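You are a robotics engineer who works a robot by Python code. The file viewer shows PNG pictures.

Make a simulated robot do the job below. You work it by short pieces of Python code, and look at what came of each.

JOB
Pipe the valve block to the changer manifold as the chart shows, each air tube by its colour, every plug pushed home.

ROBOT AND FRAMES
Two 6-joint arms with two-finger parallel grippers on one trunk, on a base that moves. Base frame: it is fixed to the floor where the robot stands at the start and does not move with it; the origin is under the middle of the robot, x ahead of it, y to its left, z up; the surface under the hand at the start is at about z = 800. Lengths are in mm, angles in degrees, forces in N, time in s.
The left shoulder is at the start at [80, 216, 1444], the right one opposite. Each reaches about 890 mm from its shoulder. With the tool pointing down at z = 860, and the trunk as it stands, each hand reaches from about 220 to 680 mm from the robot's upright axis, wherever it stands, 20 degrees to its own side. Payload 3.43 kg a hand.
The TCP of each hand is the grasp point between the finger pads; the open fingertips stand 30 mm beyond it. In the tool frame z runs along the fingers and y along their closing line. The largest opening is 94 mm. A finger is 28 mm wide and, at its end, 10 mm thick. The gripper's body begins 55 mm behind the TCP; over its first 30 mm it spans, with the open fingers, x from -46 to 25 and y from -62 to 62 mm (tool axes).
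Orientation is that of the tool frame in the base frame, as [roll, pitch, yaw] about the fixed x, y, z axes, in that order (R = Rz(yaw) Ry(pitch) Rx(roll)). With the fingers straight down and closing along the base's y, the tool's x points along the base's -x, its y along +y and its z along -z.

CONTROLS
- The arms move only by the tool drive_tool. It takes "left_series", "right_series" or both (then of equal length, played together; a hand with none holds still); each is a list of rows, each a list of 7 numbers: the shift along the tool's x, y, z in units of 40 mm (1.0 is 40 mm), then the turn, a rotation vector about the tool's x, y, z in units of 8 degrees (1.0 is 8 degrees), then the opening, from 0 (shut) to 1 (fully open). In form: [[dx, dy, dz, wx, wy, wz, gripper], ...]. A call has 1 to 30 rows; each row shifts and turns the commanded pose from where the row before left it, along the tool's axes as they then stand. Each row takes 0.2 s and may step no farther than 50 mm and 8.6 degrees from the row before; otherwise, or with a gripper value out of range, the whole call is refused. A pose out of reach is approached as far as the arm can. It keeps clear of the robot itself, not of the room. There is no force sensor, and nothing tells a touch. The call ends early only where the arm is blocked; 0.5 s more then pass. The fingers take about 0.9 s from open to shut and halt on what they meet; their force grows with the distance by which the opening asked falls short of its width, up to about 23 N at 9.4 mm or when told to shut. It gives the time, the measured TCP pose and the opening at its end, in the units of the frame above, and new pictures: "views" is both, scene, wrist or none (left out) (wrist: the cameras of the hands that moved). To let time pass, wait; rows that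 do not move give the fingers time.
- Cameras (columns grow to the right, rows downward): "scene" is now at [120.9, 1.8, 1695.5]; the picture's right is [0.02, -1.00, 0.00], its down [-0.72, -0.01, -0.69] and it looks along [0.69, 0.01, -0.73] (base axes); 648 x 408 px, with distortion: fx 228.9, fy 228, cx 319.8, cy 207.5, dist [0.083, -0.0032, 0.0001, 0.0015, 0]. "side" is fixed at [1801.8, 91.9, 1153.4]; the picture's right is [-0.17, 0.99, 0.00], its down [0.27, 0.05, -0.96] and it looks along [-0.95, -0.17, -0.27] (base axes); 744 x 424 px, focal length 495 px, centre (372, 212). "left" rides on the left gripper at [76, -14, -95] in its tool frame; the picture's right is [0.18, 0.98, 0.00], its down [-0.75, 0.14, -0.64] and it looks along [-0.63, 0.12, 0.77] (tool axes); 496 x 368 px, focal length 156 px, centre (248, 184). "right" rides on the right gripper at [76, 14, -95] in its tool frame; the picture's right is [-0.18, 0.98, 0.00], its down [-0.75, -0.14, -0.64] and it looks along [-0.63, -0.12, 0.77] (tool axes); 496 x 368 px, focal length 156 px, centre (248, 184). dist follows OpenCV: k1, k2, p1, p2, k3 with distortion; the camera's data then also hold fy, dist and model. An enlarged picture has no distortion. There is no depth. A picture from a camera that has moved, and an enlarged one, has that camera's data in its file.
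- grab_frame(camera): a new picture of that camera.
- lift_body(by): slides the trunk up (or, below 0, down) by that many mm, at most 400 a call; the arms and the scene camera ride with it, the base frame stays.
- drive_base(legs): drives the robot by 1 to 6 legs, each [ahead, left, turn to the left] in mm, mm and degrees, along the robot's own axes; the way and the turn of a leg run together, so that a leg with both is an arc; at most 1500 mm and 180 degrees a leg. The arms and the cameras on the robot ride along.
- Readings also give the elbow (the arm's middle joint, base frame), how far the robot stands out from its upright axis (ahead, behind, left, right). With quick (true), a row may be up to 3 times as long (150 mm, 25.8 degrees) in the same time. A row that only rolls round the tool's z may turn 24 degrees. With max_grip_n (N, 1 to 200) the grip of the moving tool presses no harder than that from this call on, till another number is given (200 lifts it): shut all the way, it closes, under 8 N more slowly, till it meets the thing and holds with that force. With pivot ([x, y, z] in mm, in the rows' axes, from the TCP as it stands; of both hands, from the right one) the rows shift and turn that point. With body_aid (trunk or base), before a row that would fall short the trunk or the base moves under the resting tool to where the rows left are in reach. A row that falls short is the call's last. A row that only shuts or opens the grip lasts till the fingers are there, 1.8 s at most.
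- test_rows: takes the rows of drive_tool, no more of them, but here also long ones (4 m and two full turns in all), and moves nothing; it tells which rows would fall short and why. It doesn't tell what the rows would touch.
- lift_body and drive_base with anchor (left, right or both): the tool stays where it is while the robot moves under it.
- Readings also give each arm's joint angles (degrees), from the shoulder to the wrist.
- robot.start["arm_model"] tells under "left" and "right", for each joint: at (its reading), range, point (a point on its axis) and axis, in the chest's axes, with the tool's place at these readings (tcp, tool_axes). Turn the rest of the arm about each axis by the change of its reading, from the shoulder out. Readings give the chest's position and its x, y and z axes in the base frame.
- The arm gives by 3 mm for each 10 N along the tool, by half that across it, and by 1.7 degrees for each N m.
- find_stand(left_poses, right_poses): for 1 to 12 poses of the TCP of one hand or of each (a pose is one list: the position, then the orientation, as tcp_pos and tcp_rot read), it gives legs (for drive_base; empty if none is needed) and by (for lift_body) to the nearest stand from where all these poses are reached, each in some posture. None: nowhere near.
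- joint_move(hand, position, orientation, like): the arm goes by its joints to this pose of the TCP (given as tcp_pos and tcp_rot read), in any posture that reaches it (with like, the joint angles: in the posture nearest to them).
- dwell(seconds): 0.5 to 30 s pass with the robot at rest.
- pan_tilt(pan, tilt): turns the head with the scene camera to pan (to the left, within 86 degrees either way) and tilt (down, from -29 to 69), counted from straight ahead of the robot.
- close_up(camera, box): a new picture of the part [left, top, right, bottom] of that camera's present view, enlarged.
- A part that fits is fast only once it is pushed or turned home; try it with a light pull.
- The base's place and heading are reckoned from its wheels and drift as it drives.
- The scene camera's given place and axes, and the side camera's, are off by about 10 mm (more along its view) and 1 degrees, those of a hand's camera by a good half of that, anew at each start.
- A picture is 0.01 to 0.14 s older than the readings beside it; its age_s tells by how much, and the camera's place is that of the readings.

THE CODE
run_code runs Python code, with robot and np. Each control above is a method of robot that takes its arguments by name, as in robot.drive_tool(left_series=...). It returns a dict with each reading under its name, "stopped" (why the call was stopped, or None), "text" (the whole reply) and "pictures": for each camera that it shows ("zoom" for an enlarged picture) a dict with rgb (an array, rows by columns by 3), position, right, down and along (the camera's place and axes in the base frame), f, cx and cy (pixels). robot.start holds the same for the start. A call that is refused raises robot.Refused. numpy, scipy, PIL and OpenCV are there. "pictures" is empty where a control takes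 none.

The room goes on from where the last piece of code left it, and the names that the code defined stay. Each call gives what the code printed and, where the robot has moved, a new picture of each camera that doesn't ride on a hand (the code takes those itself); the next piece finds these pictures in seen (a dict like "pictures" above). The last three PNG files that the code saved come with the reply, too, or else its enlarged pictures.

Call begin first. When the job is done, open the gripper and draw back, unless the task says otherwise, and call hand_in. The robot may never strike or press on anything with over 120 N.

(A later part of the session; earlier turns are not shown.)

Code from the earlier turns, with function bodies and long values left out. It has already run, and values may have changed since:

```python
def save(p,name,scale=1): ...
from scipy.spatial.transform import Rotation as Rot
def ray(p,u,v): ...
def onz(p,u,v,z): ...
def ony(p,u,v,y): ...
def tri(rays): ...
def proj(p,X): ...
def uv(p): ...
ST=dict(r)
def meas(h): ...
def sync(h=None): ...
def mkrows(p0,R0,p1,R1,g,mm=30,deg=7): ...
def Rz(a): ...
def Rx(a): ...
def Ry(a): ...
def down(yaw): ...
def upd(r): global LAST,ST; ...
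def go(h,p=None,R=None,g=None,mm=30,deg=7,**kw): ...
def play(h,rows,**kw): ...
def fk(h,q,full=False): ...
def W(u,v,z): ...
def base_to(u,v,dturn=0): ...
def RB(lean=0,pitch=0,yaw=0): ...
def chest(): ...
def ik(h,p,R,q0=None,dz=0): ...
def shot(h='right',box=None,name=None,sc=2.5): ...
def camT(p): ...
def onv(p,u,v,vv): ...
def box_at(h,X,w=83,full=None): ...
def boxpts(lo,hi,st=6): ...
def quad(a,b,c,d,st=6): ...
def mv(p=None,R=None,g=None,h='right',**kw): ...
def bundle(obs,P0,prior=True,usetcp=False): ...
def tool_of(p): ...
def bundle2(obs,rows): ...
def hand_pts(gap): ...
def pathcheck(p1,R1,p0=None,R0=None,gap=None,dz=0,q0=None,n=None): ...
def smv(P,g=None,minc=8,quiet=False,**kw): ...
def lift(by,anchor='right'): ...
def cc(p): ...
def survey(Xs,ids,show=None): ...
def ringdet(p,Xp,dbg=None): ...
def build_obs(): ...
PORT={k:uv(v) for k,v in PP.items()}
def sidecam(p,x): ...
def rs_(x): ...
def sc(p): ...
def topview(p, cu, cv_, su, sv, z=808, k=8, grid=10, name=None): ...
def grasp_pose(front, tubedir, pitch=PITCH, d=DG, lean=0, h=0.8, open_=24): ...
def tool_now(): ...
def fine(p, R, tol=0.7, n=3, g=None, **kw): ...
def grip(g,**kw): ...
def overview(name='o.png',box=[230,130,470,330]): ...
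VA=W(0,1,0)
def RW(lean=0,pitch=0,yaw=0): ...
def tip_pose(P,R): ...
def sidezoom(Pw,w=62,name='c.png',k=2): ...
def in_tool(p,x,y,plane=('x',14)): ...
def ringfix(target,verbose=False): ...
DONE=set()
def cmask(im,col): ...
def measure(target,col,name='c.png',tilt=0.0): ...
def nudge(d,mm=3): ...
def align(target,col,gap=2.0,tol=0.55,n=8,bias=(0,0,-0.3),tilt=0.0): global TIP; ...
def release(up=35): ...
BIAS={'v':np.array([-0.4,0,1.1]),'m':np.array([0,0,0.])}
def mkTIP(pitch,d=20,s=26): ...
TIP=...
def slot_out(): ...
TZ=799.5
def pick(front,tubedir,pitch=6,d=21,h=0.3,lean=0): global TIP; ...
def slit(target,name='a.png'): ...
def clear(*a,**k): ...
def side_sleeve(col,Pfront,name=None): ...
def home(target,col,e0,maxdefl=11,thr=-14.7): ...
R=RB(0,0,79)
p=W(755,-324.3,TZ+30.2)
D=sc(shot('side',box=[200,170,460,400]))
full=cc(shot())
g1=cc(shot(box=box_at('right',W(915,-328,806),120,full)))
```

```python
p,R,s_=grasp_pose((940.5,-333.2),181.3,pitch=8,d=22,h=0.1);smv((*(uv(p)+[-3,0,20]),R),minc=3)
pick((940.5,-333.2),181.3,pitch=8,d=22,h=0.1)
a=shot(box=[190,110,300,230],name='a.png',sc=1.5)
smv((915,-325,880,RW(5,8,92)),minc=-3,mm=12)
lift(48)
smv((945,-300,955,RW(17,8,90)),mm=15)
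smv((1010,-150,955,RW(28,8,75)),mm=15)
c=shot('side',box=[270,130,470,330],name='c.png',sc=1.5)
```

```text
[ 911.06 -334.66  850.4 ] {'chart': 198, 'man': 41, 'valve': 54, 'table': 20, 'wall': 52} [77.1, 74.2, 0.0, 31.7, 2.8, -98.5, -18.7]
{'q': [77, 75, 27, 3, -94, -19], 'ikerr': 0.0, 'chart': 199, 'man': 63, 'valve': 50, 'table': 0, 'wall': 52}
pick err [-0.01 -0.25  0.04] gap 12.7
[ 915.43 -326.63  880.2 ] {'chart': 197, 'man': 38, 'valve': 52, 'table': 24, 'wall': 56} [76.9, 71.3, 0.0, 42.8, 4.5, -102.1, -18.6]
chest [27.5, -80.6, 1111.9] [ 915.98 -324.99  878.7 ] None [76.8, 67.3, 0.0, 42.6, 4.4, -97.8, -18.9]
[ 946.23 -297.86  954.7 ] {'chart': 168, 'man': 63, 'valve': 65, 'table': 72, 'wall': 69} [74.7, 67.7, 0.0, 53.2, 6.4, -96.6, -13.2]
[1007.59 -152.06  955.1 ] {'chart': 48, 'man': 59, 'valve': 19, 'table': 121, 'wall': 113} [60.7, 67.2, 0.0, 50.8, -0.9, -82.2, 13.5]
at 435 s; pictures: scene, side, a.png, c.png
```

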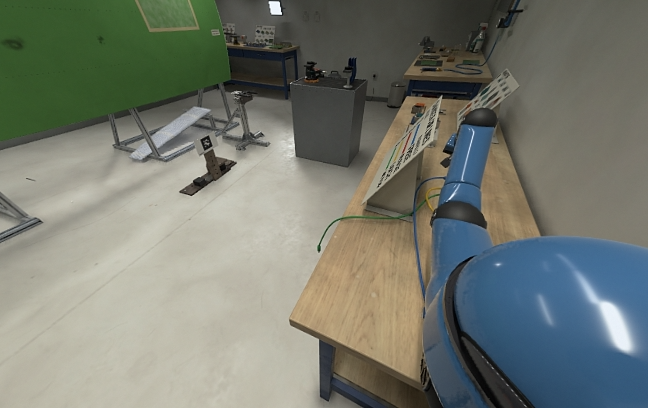

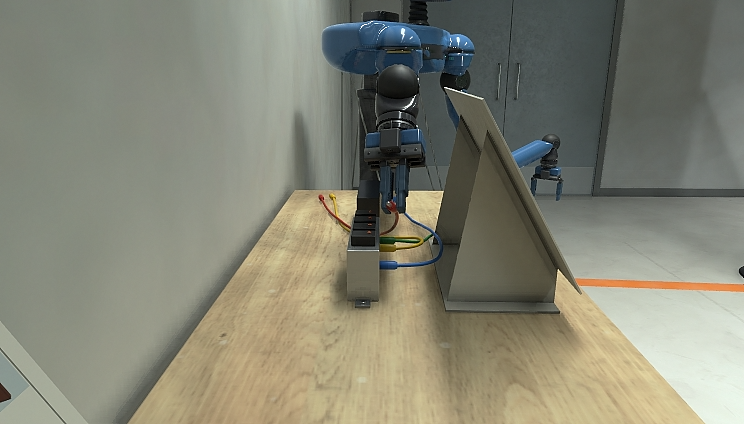

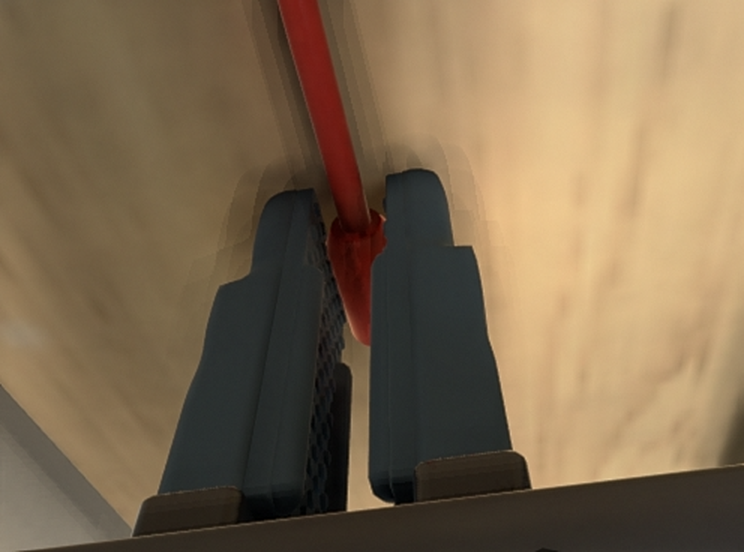

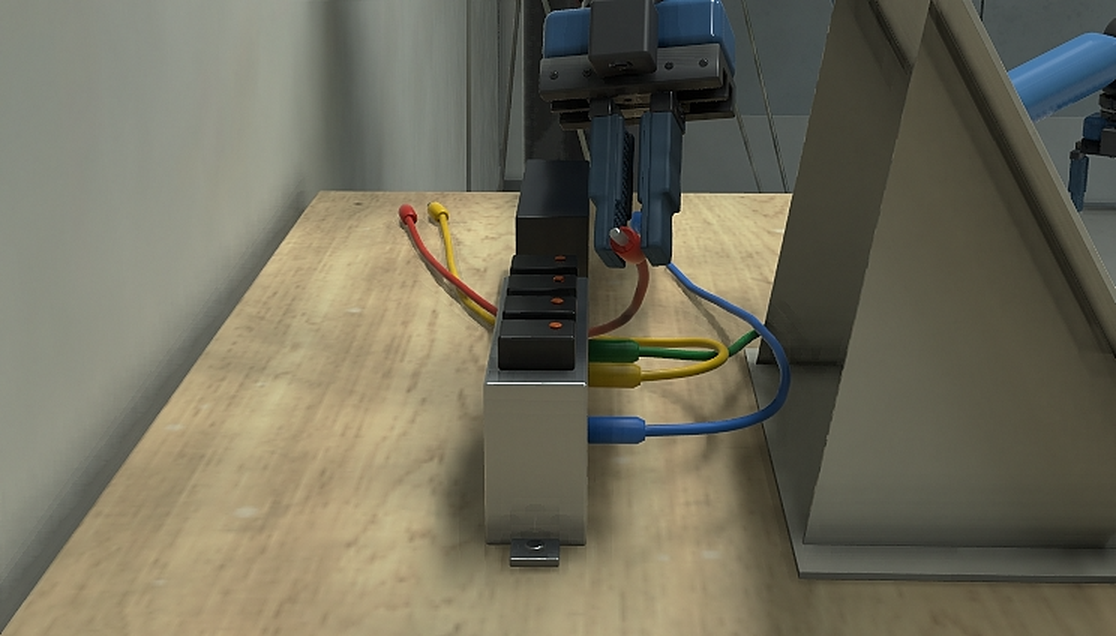

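```python
print(TIP)
R=RW(27,8,0);p=tip_pose(PORT['v2']+[0,8,1],R)
smv((1010,-135,930,RW(28,8,35)),mm=12)
lift(-35)
smv((1002,-130,897,RW(27,8,5)),mm=10)
smv((*uv(p),R),mm=8)
e,t=measure('v2','red');slit('v2')
```

```text
[-37.65   0.    30.54]
[1010.06 -135.95  930.2 ] {'chart': 21, 'man': 71, 'valve': 21, 'table': 93, 'wall': 237} [57.7, 68.5, 0.0, 44.2, -7.8, -80.4, 57.1]
chest [29.0, -82.7, 1077.7] [1010.5  -135.71  930.3 ] None [57.7, 71.8, 0.0, 43.6, -7.8, -83.0, 56.7]
[1000.27 -129.19  896.6 ] {'chart': 18, 'man': 71, 'valve': 20, 'table': 61, 'wall': 257} [57.0, 71.6, 0.0, 39.4, -8.7, -83.7, 88.2]
[1004.35 -126.98  872.4 ] {'chart': 25, 'man': 70, 'valve': 27, 'table': 36, 'wall': 257} [56.6, 71.5, 0.0, 35.0, -9.6, -79.8, 93.7]
tip-port [1.35 7.79 2.2 ] rings [] ey 0 dia 13.3 tip in tool [-37.81   0.69  30.48] tool [1004.78 -126.97  872.34]
px per mm 15.653389460273166
at 444 s; pictures: scene, side, c.png, a.png
```

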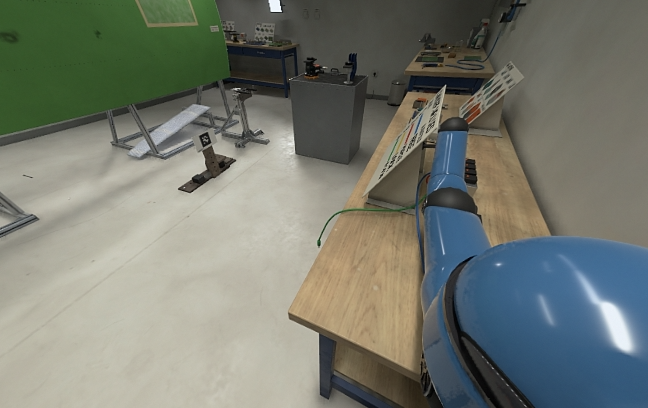

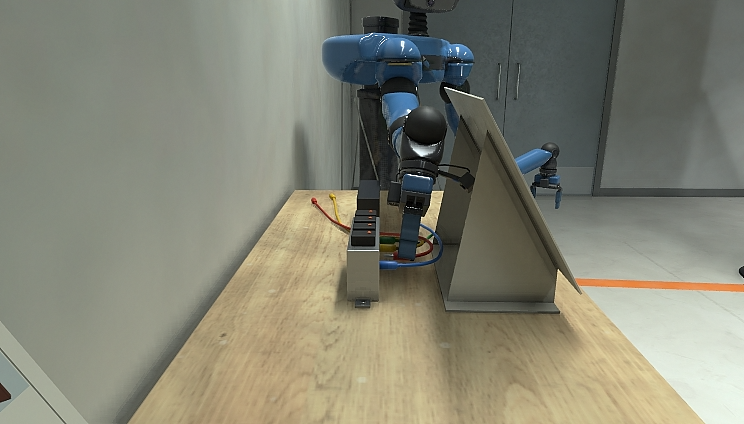

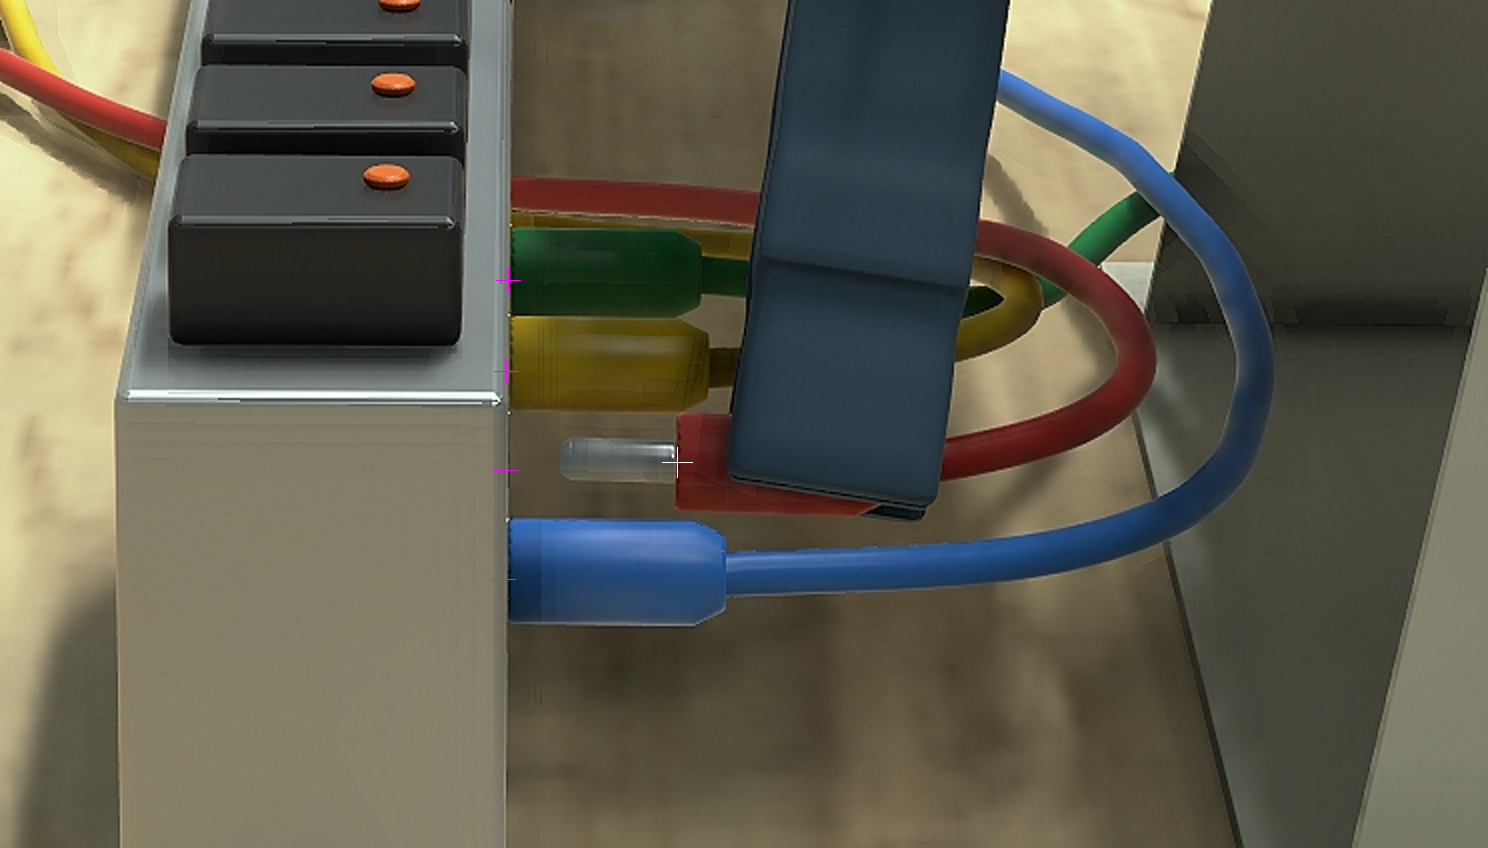

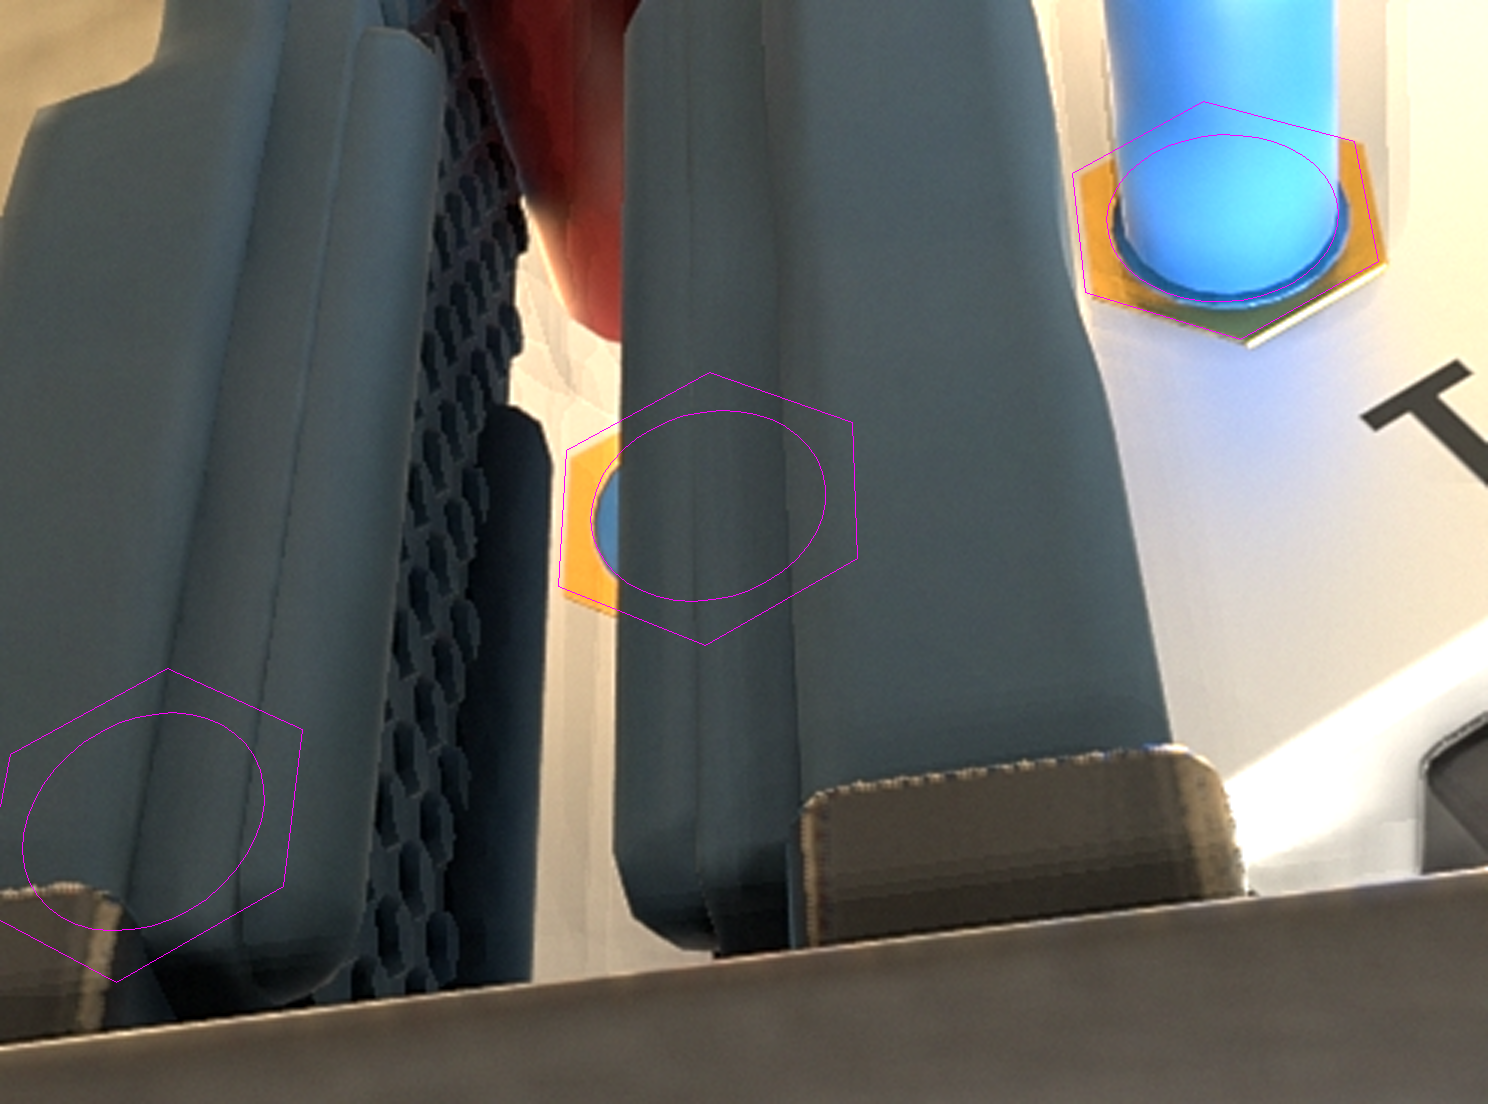

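```python
R=RW(27,7,0);smv((*uv(tip_pose(PORT['v2']+[0,6,1],R)),R),mm=4)
Y0=1.2
if align('v2','red',gap=2.3,bias=BIAS['v']):
    nudge([0,-7.5,0],mm=1.5);e,t=measure('v2','red')
Y0=0.8
```

```text
[1004.05 -130.27  872.8 ] {'chart': 31, 'man': 69, 'valve': 25, 'table': 37, 'wall': 257} [57.2, 71.4, 0.0, 35.5, -7.8, -80.2, 93.2]
tip-port [1.67 5.64 2.12] rings [] ey 0 dia 13.1 tip in tool [-38.35   1.27  30.42] tool [1004.64 -129.17  873.01]
tip-port [-0.41  3.76  0.7 ] rings [] ey 0 dia 13.1 tip in tool [-38.44   1.28  30.13] tool [1002.73 -131.    871.33]
tip-port [0.03 1.56 1.57] rings [] ey 0 dia 13.3 tip in tool [-38.18   1.29  30.08] tool [1003.2  -133.45  872.17]
tip-port [-0.49  2.49  1.02] rings [] ey 0 dia 13.3 tip in tool [-39.61   1.28  29.59] tool [1002.98 -131.19  871.09]
tip-port [ 0.12 -1.81  1.21] rings [] ey 0 dia 13.4 tip in tool [-38.4    1.21  30.09] tool [1003.01 -136.74  871.9 ]
at 458 s; pictures: scene, side, c.png
```

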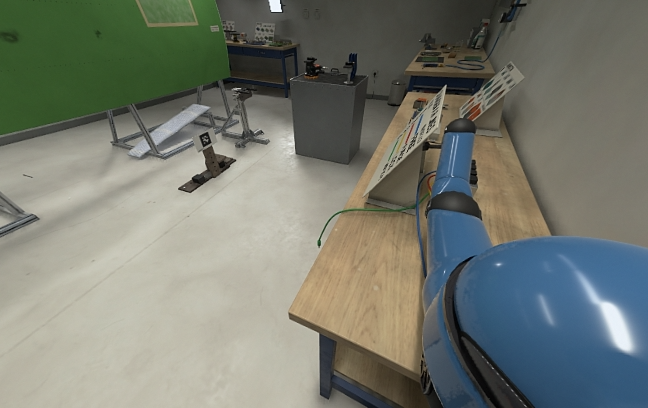

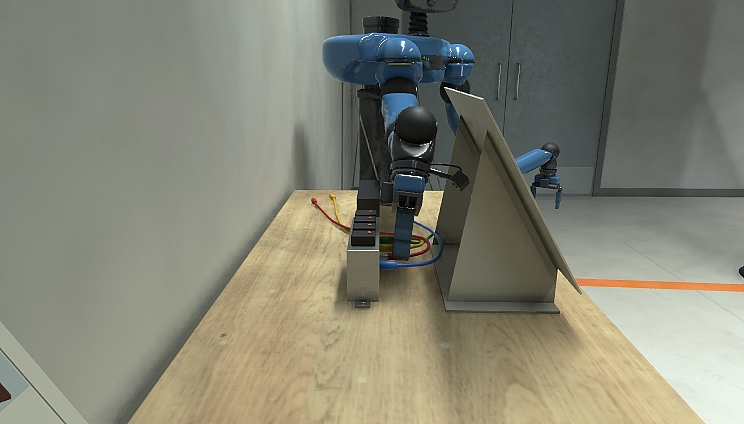

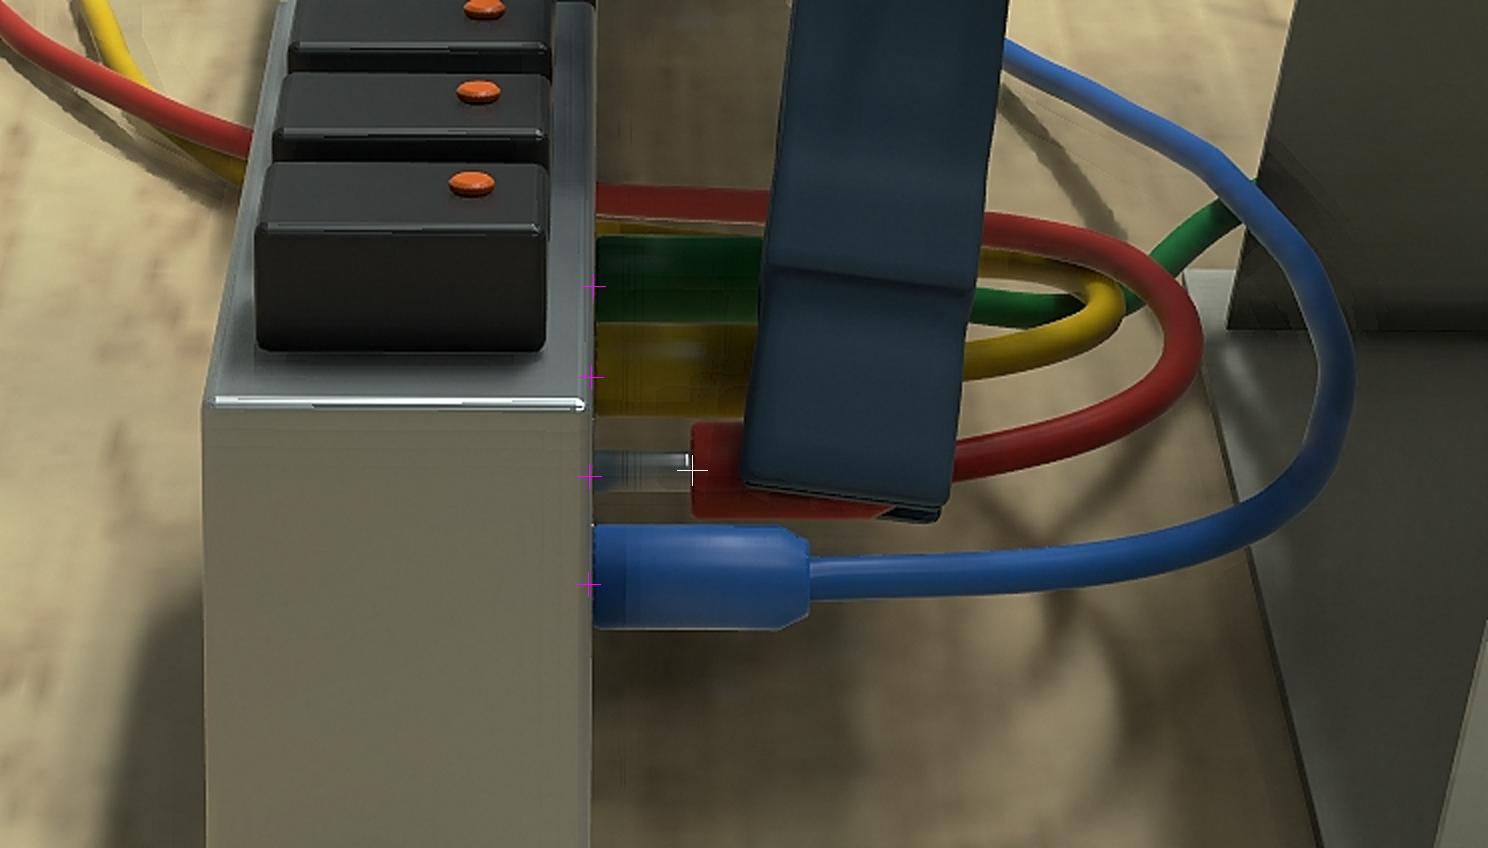

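```python
slit('v2');b=shot(name='b.png',sc=2);print(ST['right_tcp_rot'],Rot.from_matrix(RW(27,7,0)).as_euler('xyz',degrees=True))
```

```text
px per mm 16.430370864433737
[152.7, 5.8, 95.6] [152.83   6.23  95.51]
at 458 s; pictures: a.png, b.png
```

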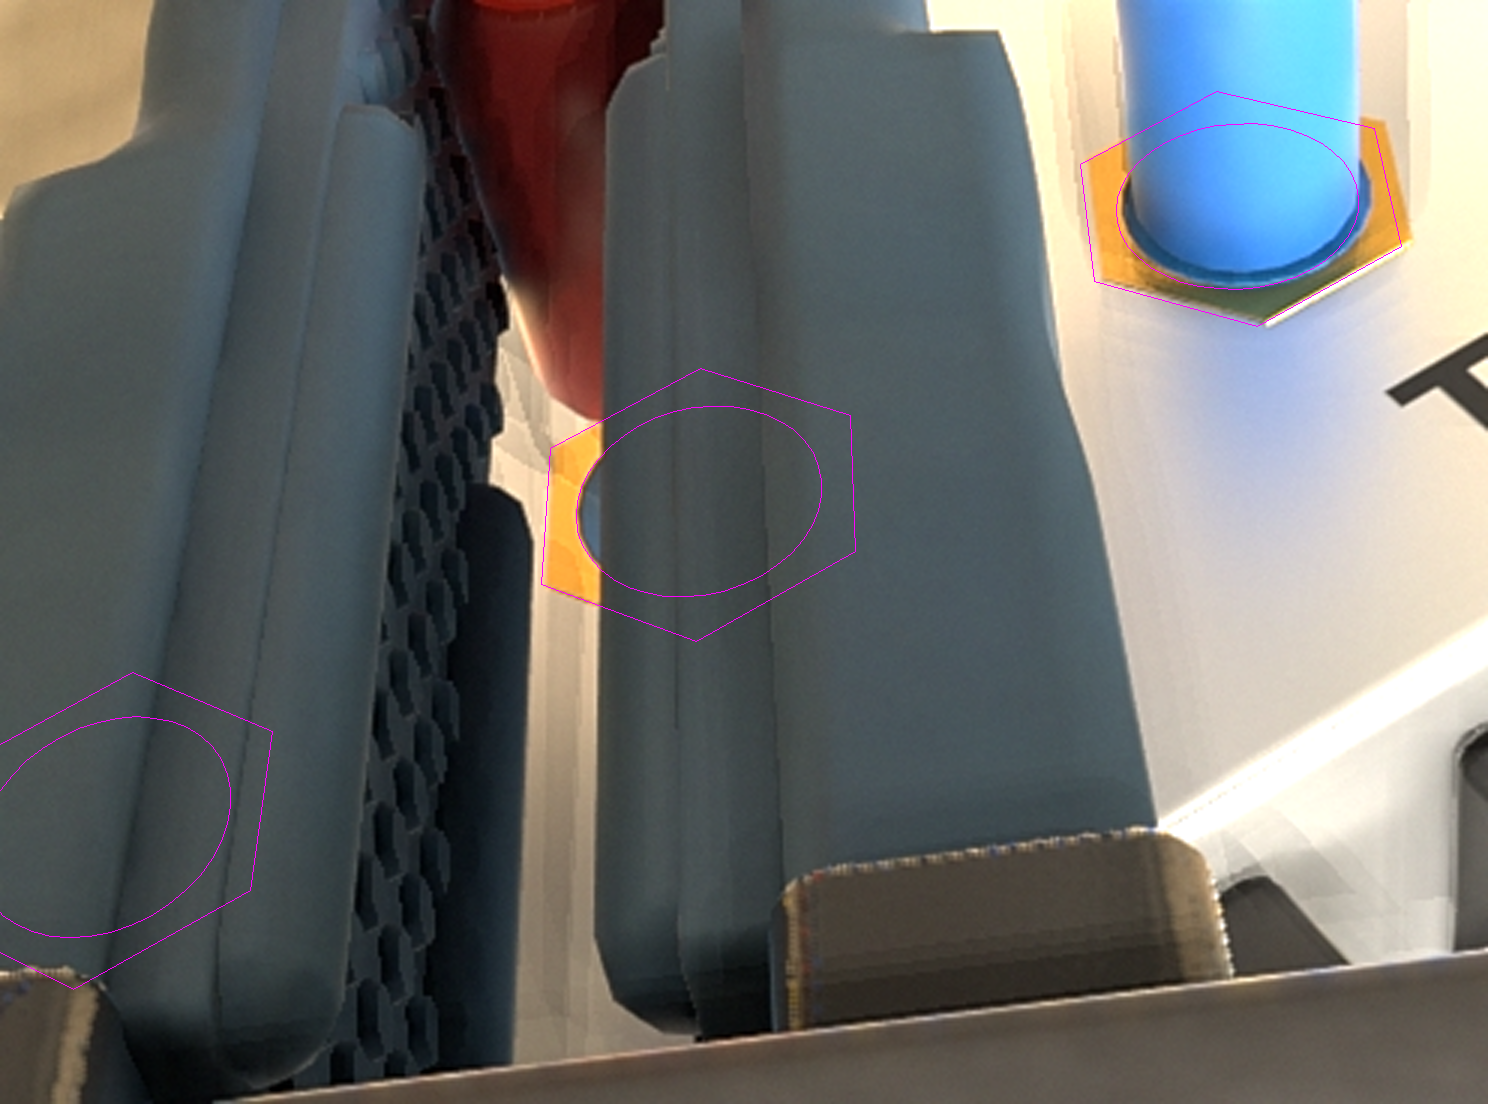

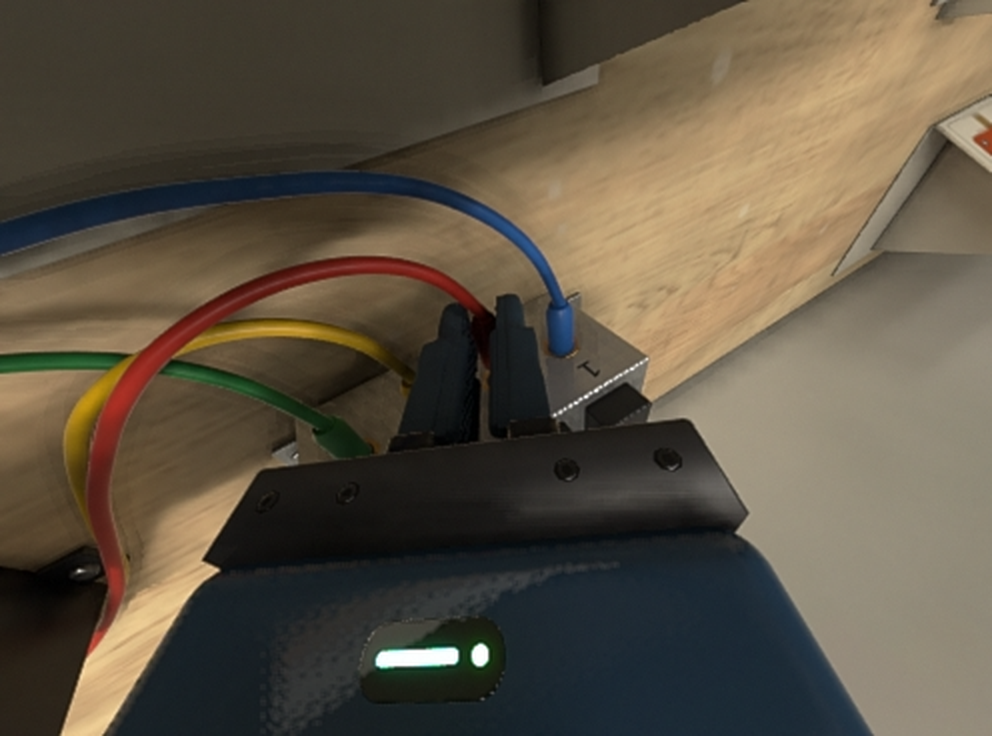

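```python
nudge([0,-3,0],mm=1.0);e,t=measure('v2','red')
```

```text
tip-port [-0.61 -5.13  1.2 ] rings [] ey 0 dia 13.3 tip in tool [-38.15   0.8   30.48] tool [1002.45 -140.24  872.4 ]
at 459 s; pictures: scene, side, c.png
```

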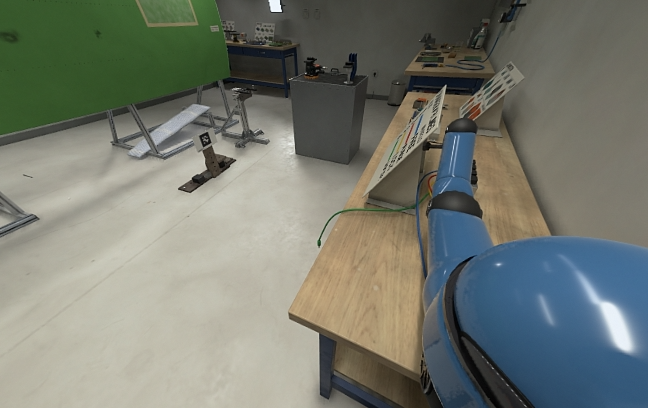

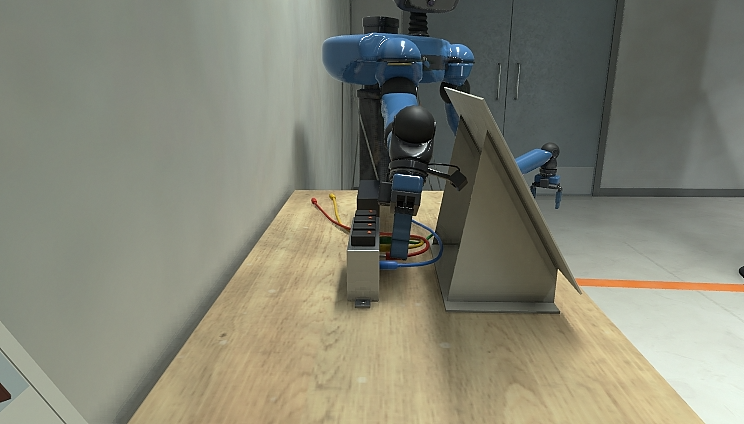

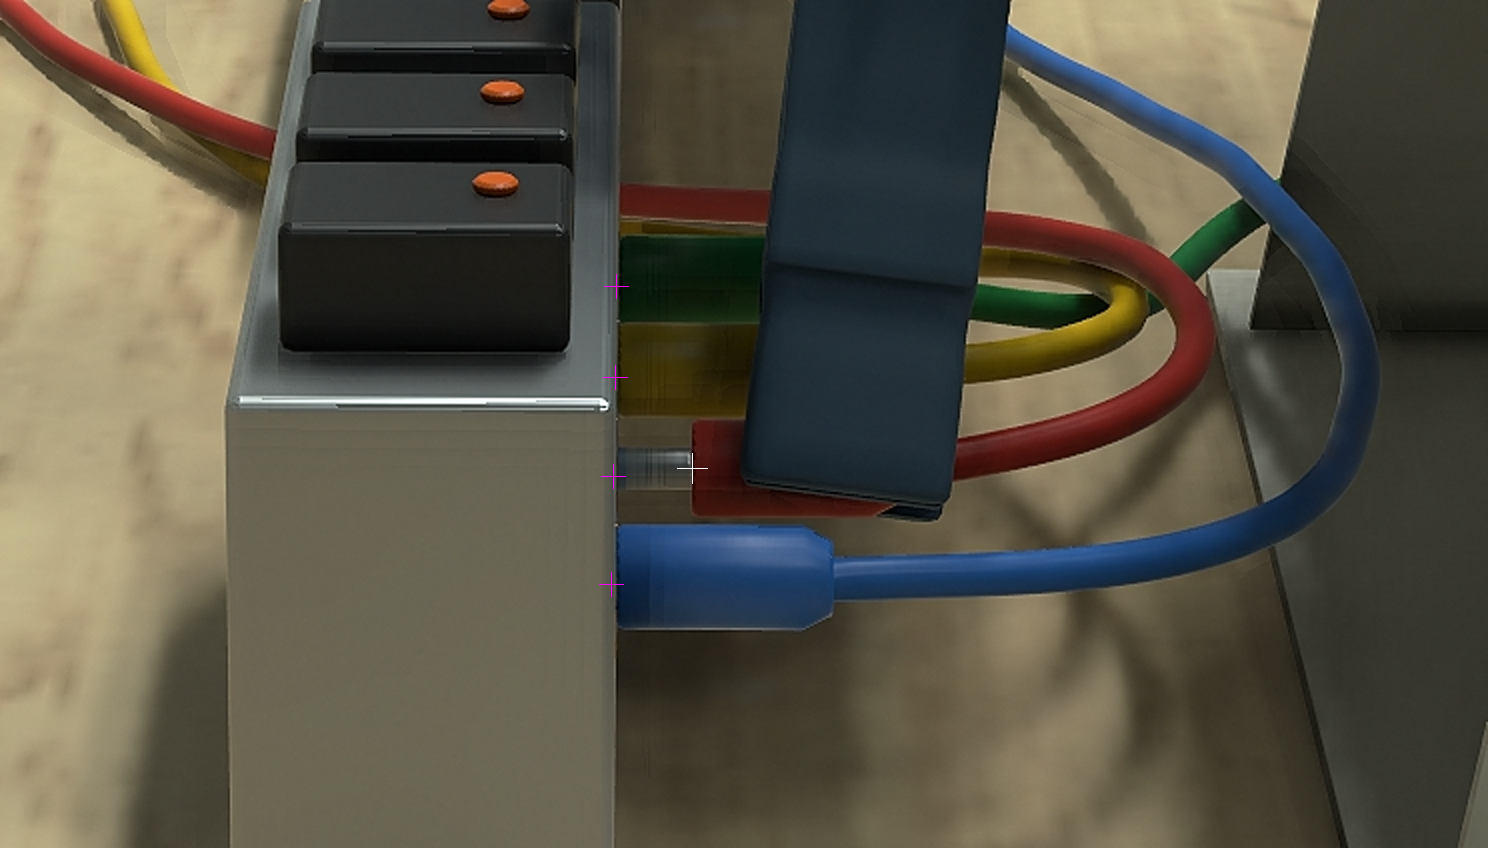

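```python
ok=home('v2','red',e[1]-1.0,maxdefl=12);print(ok)
if ok:
    print('gap',grip(0.21));pt,Rt=meas('right');mv(pt-Rt[:,2]*35+VA*3,Rt,mm=8);DONE.add('v2')
    c=sidezoom(W(1000,-150,850),124,'b.png',2)
```

```text
tip-port [ 0.27 -8.76  1.48] rings [] ey 0 dia 13.3 tip in tool [-38.16   0.81  30.24] tool [1003.48 -143.89  872.49]
tip-port [-0.11 -9.37  1.37] rings [] ey 0 dia 13.3 tip in tool [-37.68   0.79  29.26] tool [1003.46 -145.14  871.61]
tip-port [ -0.84 -10.5    1.32] rings [] ey 0 dia 13.4 tip in tool [-39.41   0.74  29.3 ] tool [1002.56 -144.65  871.48]
tip-port [ -0.78 -11.12   1.29] rings [] ey 0 dia 13.3 tip in tool [-37.96   0.74  30.07] tool [1002.21 -146.68  872.4 ]
tip-port [ -0.39 -15.4    1.25] rings [] ey 0 dia 13.6 tip in tool [-38.06   0.78  29.76] tool [1002.85 -150.83  872.01]
tip-port [ -0.36 -15.4    1.19] rings [] ey 0 dia 13.5 tip in tool [-38.06   0.78  29.8 ] tool [1002.87 -150.82  871.98]
tip-port [ -0.02 -15.4    1.27] rings [] ey 0 dia 13.4 tip in tool [-38.07   0.82  30.16] tool [1003.3  -150.43  871.89]
depth pushed -15.400848425155601 after pull -15.399939069243857
True
gap 19.4
at 470 s; pictures: scene, side, c.png, b.png
```

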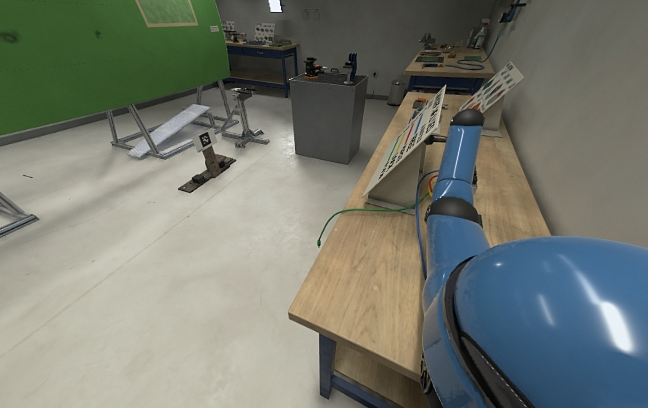

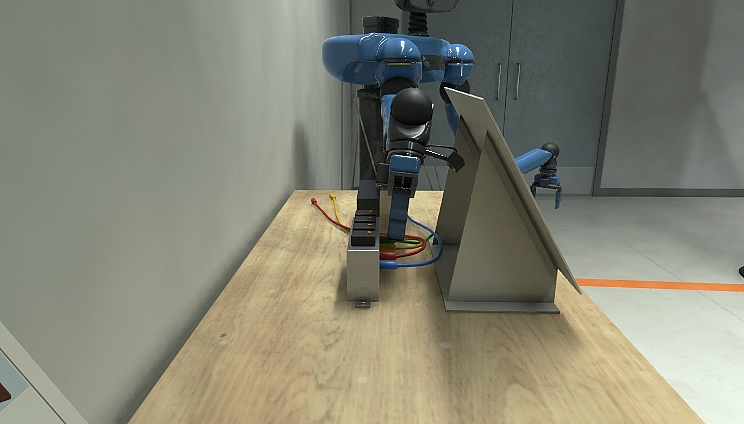

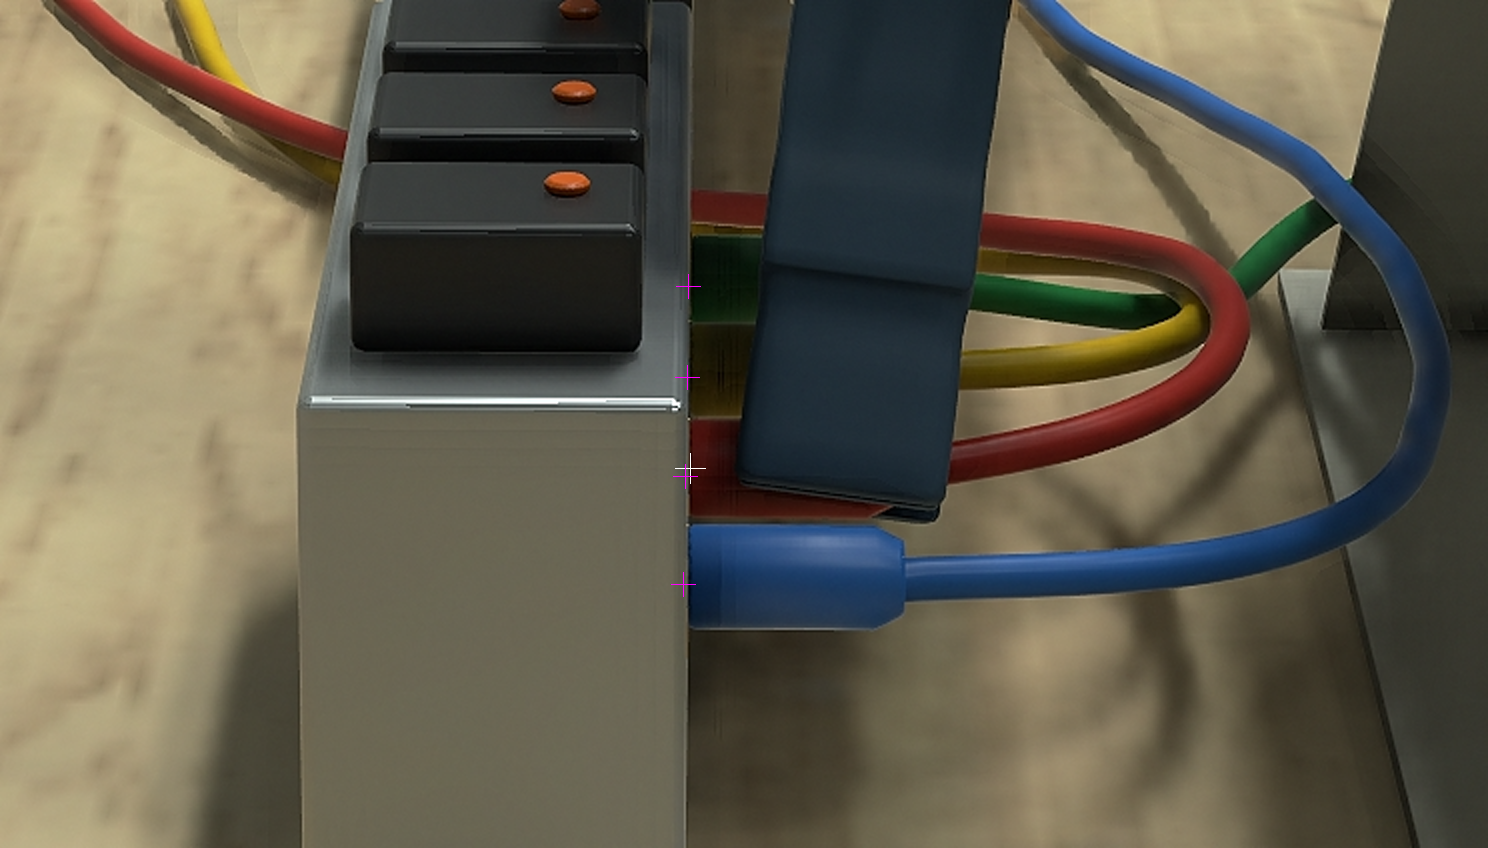

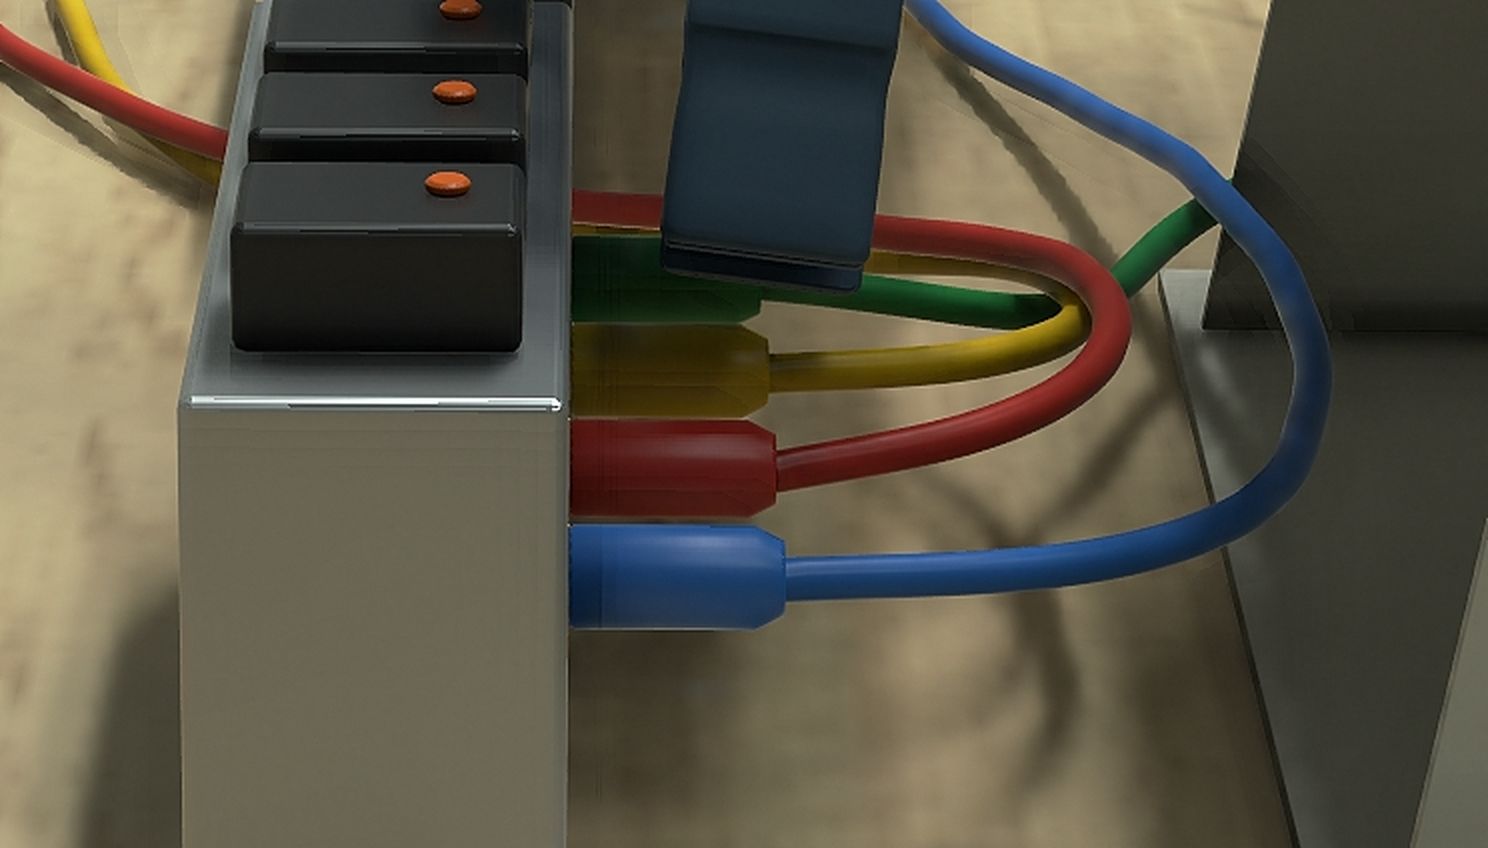

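```python
smv((960,-150,925,RW(26,3,0)),quiet=True);lift(1114-ST['chest position'][2])
slot_out()
smv((560,-130,930,0,0,-30),quiet=True,g=0.3)
smv((500,-132,875,0,6,-78))
full=cc(shot());g1=cc(shot(box=box_at('right',W(470,-135,806),120,full)))
topview(g1,470,-135,100,70,z=806.3,k=10,name='a.png')
upd(robot.pan_tilt(pan=-35,tilt=50))
```

```text
chest [29.2, -80.5, 1111.9] [ 961.75 -150.2   927.4 ] None [60.2, 62.5, 0.0, 58.8, -2.8, -95.1, 88.7]
chest [28.3, -81.0, 1296.9] [ 930.12 -153.25  928.6 ] None [61.7, 48.0, 0.0, 55.4, 1.4, -81.3, 87.3]
chest [27.9, -81.6, 1442.5] [ 849.62 -150.45  932.9 ] None [61.7, 31.2, 0.0, 60.6, 0.8, -71.9, 87.4]
[ 502.4  -132.11  874.4 ] {'chart': 117, 'man': 38, 'valve': 293, 'table': 44, 'wall': 251} [59.3, -11.7, 0.0, 107.9, -1.2, -101.9, 167.2]
at 487 s; pictures: scene, side, a.png
```

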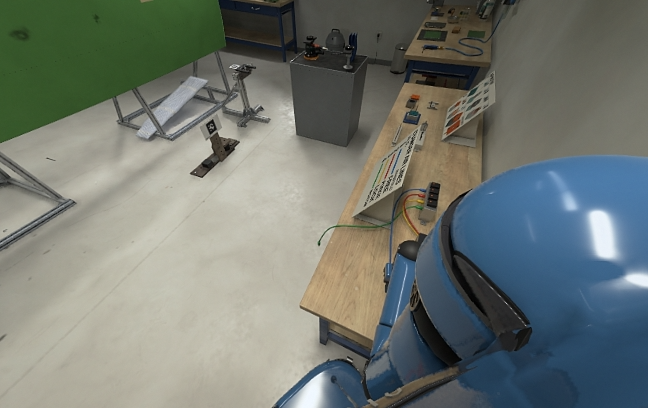

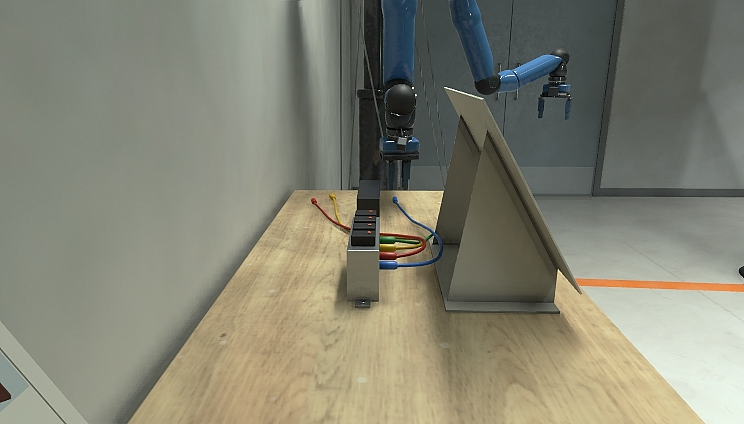

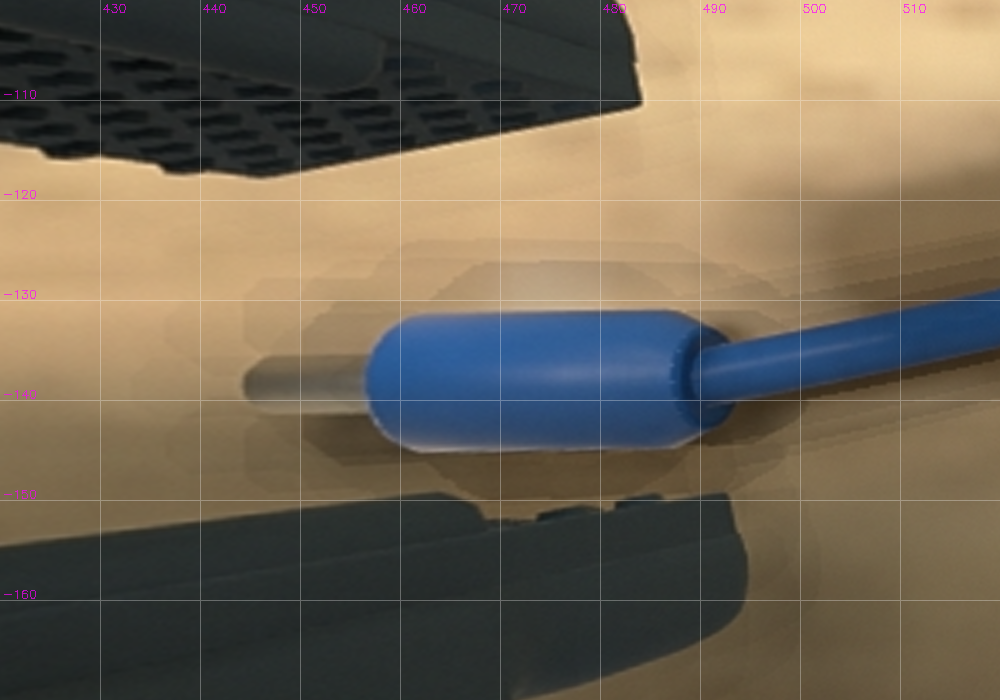

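```python
p,R,s_=grasp_pose((462.3,-141.5),10,pitch=6,d=21,h=0.3);smv((*(uv(p)+[2,0,20]),R),minc=3)
pick((462.3,-141.5),10,pitch=6,d=21)
smv((490,-132,890,0,6,-78),minc=-3,mm=12)
smv((560,-115,915,0,6,-45),mm=15)
smv((640,-115,915,0,6,-15),mm=15)
o=overview('a.png',[280,150,470,330]);c=shot('side',box=[310,140,470,290],name='c.png',sc=1.5);b=shot(name='b.png',sc=2)
```

```text
!! right hand out of reach, approached as far as the arm can row 1 (row 1: the arm would meet the robot's body; short by 17.0 mm and 1.0 degrees)
STOPPED None
  pose error [ 8.68  5.07 15.  ] 1.4
[ 496.89 -133.7   866.1 ] {'chart': 181, 'man': 44, 'valve': 301, 'table': 20, 'wall': 247} [59.8, -12.8, 0.0, 107.2, -1.2, -100.0, 167.7]
Traceback (most recent call last):
  File "code79", line 2, in <module>
    p,R,s_=grasp_pose((462.3,-141.5),10,pitch=6,d=21,h=0.3);smv((*(uv(p)+[2,0,20]),R),minc=3)
                                                            ~~~^^^^^^^^^^^^^^^^^^^^^^^^^^^^^^
  File "code24", line 20, in smv
    if not ok: raise RuntimeError('move stopped')
               ^^^^^^^^^^^^^^^^^^^^^^^^^^^^^^^^^^
RuntimeError: move stopped
at 488 s; pictures: scene, side
```

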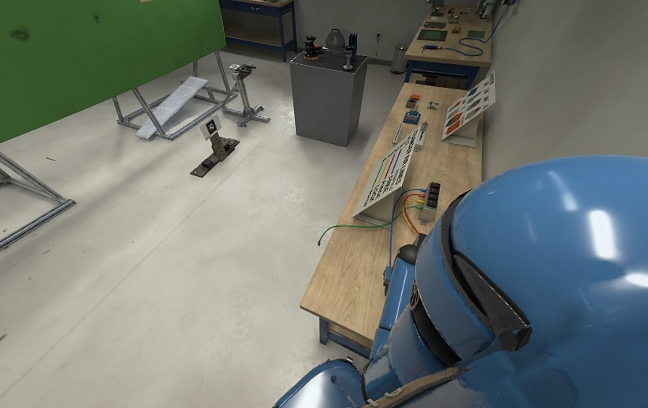

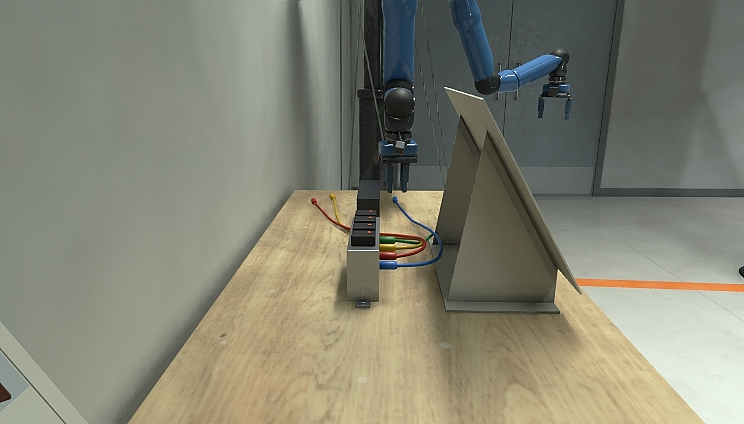

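```python
lift(ST['trunk travel left (down, up)'][1]-2)
p,R,s_=grasp_pose((462.3,-141.5),10,pitch=6,d=21,h=0.3);print(clear(p,R,28))
smv((*(uv(p)+[3,0,16]),R),minc=3)
pick((462.3,-141.5),10,pitch=6,d=21)
smv((515,-132,875,0,6,-76),minc=-3,mm=12)
smv((570,-115,915,0,6,-45),mm=15)
smv((640,-115,915,0,6,-15),mm=15)
o=overview('a.png',[280,150,470,330]);c=shot('side',box=[310,140,470,290],name='c.png',sc=1.5);b=shot(name='b.png',sc=2)
```

```text
chest [28.0, -80.9, 1503.9] [ 496.76 -133.27  866.1 ] None [59.8, -11.6, 0.0, 95.2, -1.1, -89.3, 168.0]
{'q': [61, -12, 89, -1, -83, 169], 'ikerr': 0.0, 'chart': 202, 'man': 27, 'valve': 307, 'table': 0, 'wall': 247}
[ 489.06 -136.65  845.1 ] {'chart': 186, 'man': 40, 'valve': 303, 'table': 16, 'wall': 247} [60.5, -11.6, 0.0, 91.5, -1.3, -86.2, 168.9]
{'q': [61, -12, 89, -1, -83, 169], 'ikerr': 0.0, 'chart': 202, 'man': 27, 'valve': 307, 'table': 0, 'wall': 247}
pick err [ 1.26 -1.27  0.65] gap 12.7
[ 514.28 -130.49  873.3 ] {'chart': 159, 'man': 48, 'valve': 284, 'table': 23, 'wall': 249} [59.1, -8.8, 0.0, 94.2, -1.2, -91.5, 166.4]
  pose error [-3.14  2.36  1.8 ] 0.5
[ 567.26 -112.19  916.8 ] {'chart': 83, 'man': 42, 'valve': 272, 'table': 56, 'wall': 259} [54.1, -2.3, 0.0, 95.5, -4.2, -97.6, 139.5]
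[ 640.2 -118.1  915.1] {'chart': 36, 'man': 40, 'valve': 232, 'table': 84, 'wall': 261} [55.1, 8.1, 0.0, 83.0, -5.5, -92.8, 108.8]
at 497 s; pictures: scene, side, a.png, c.png, b.png
```

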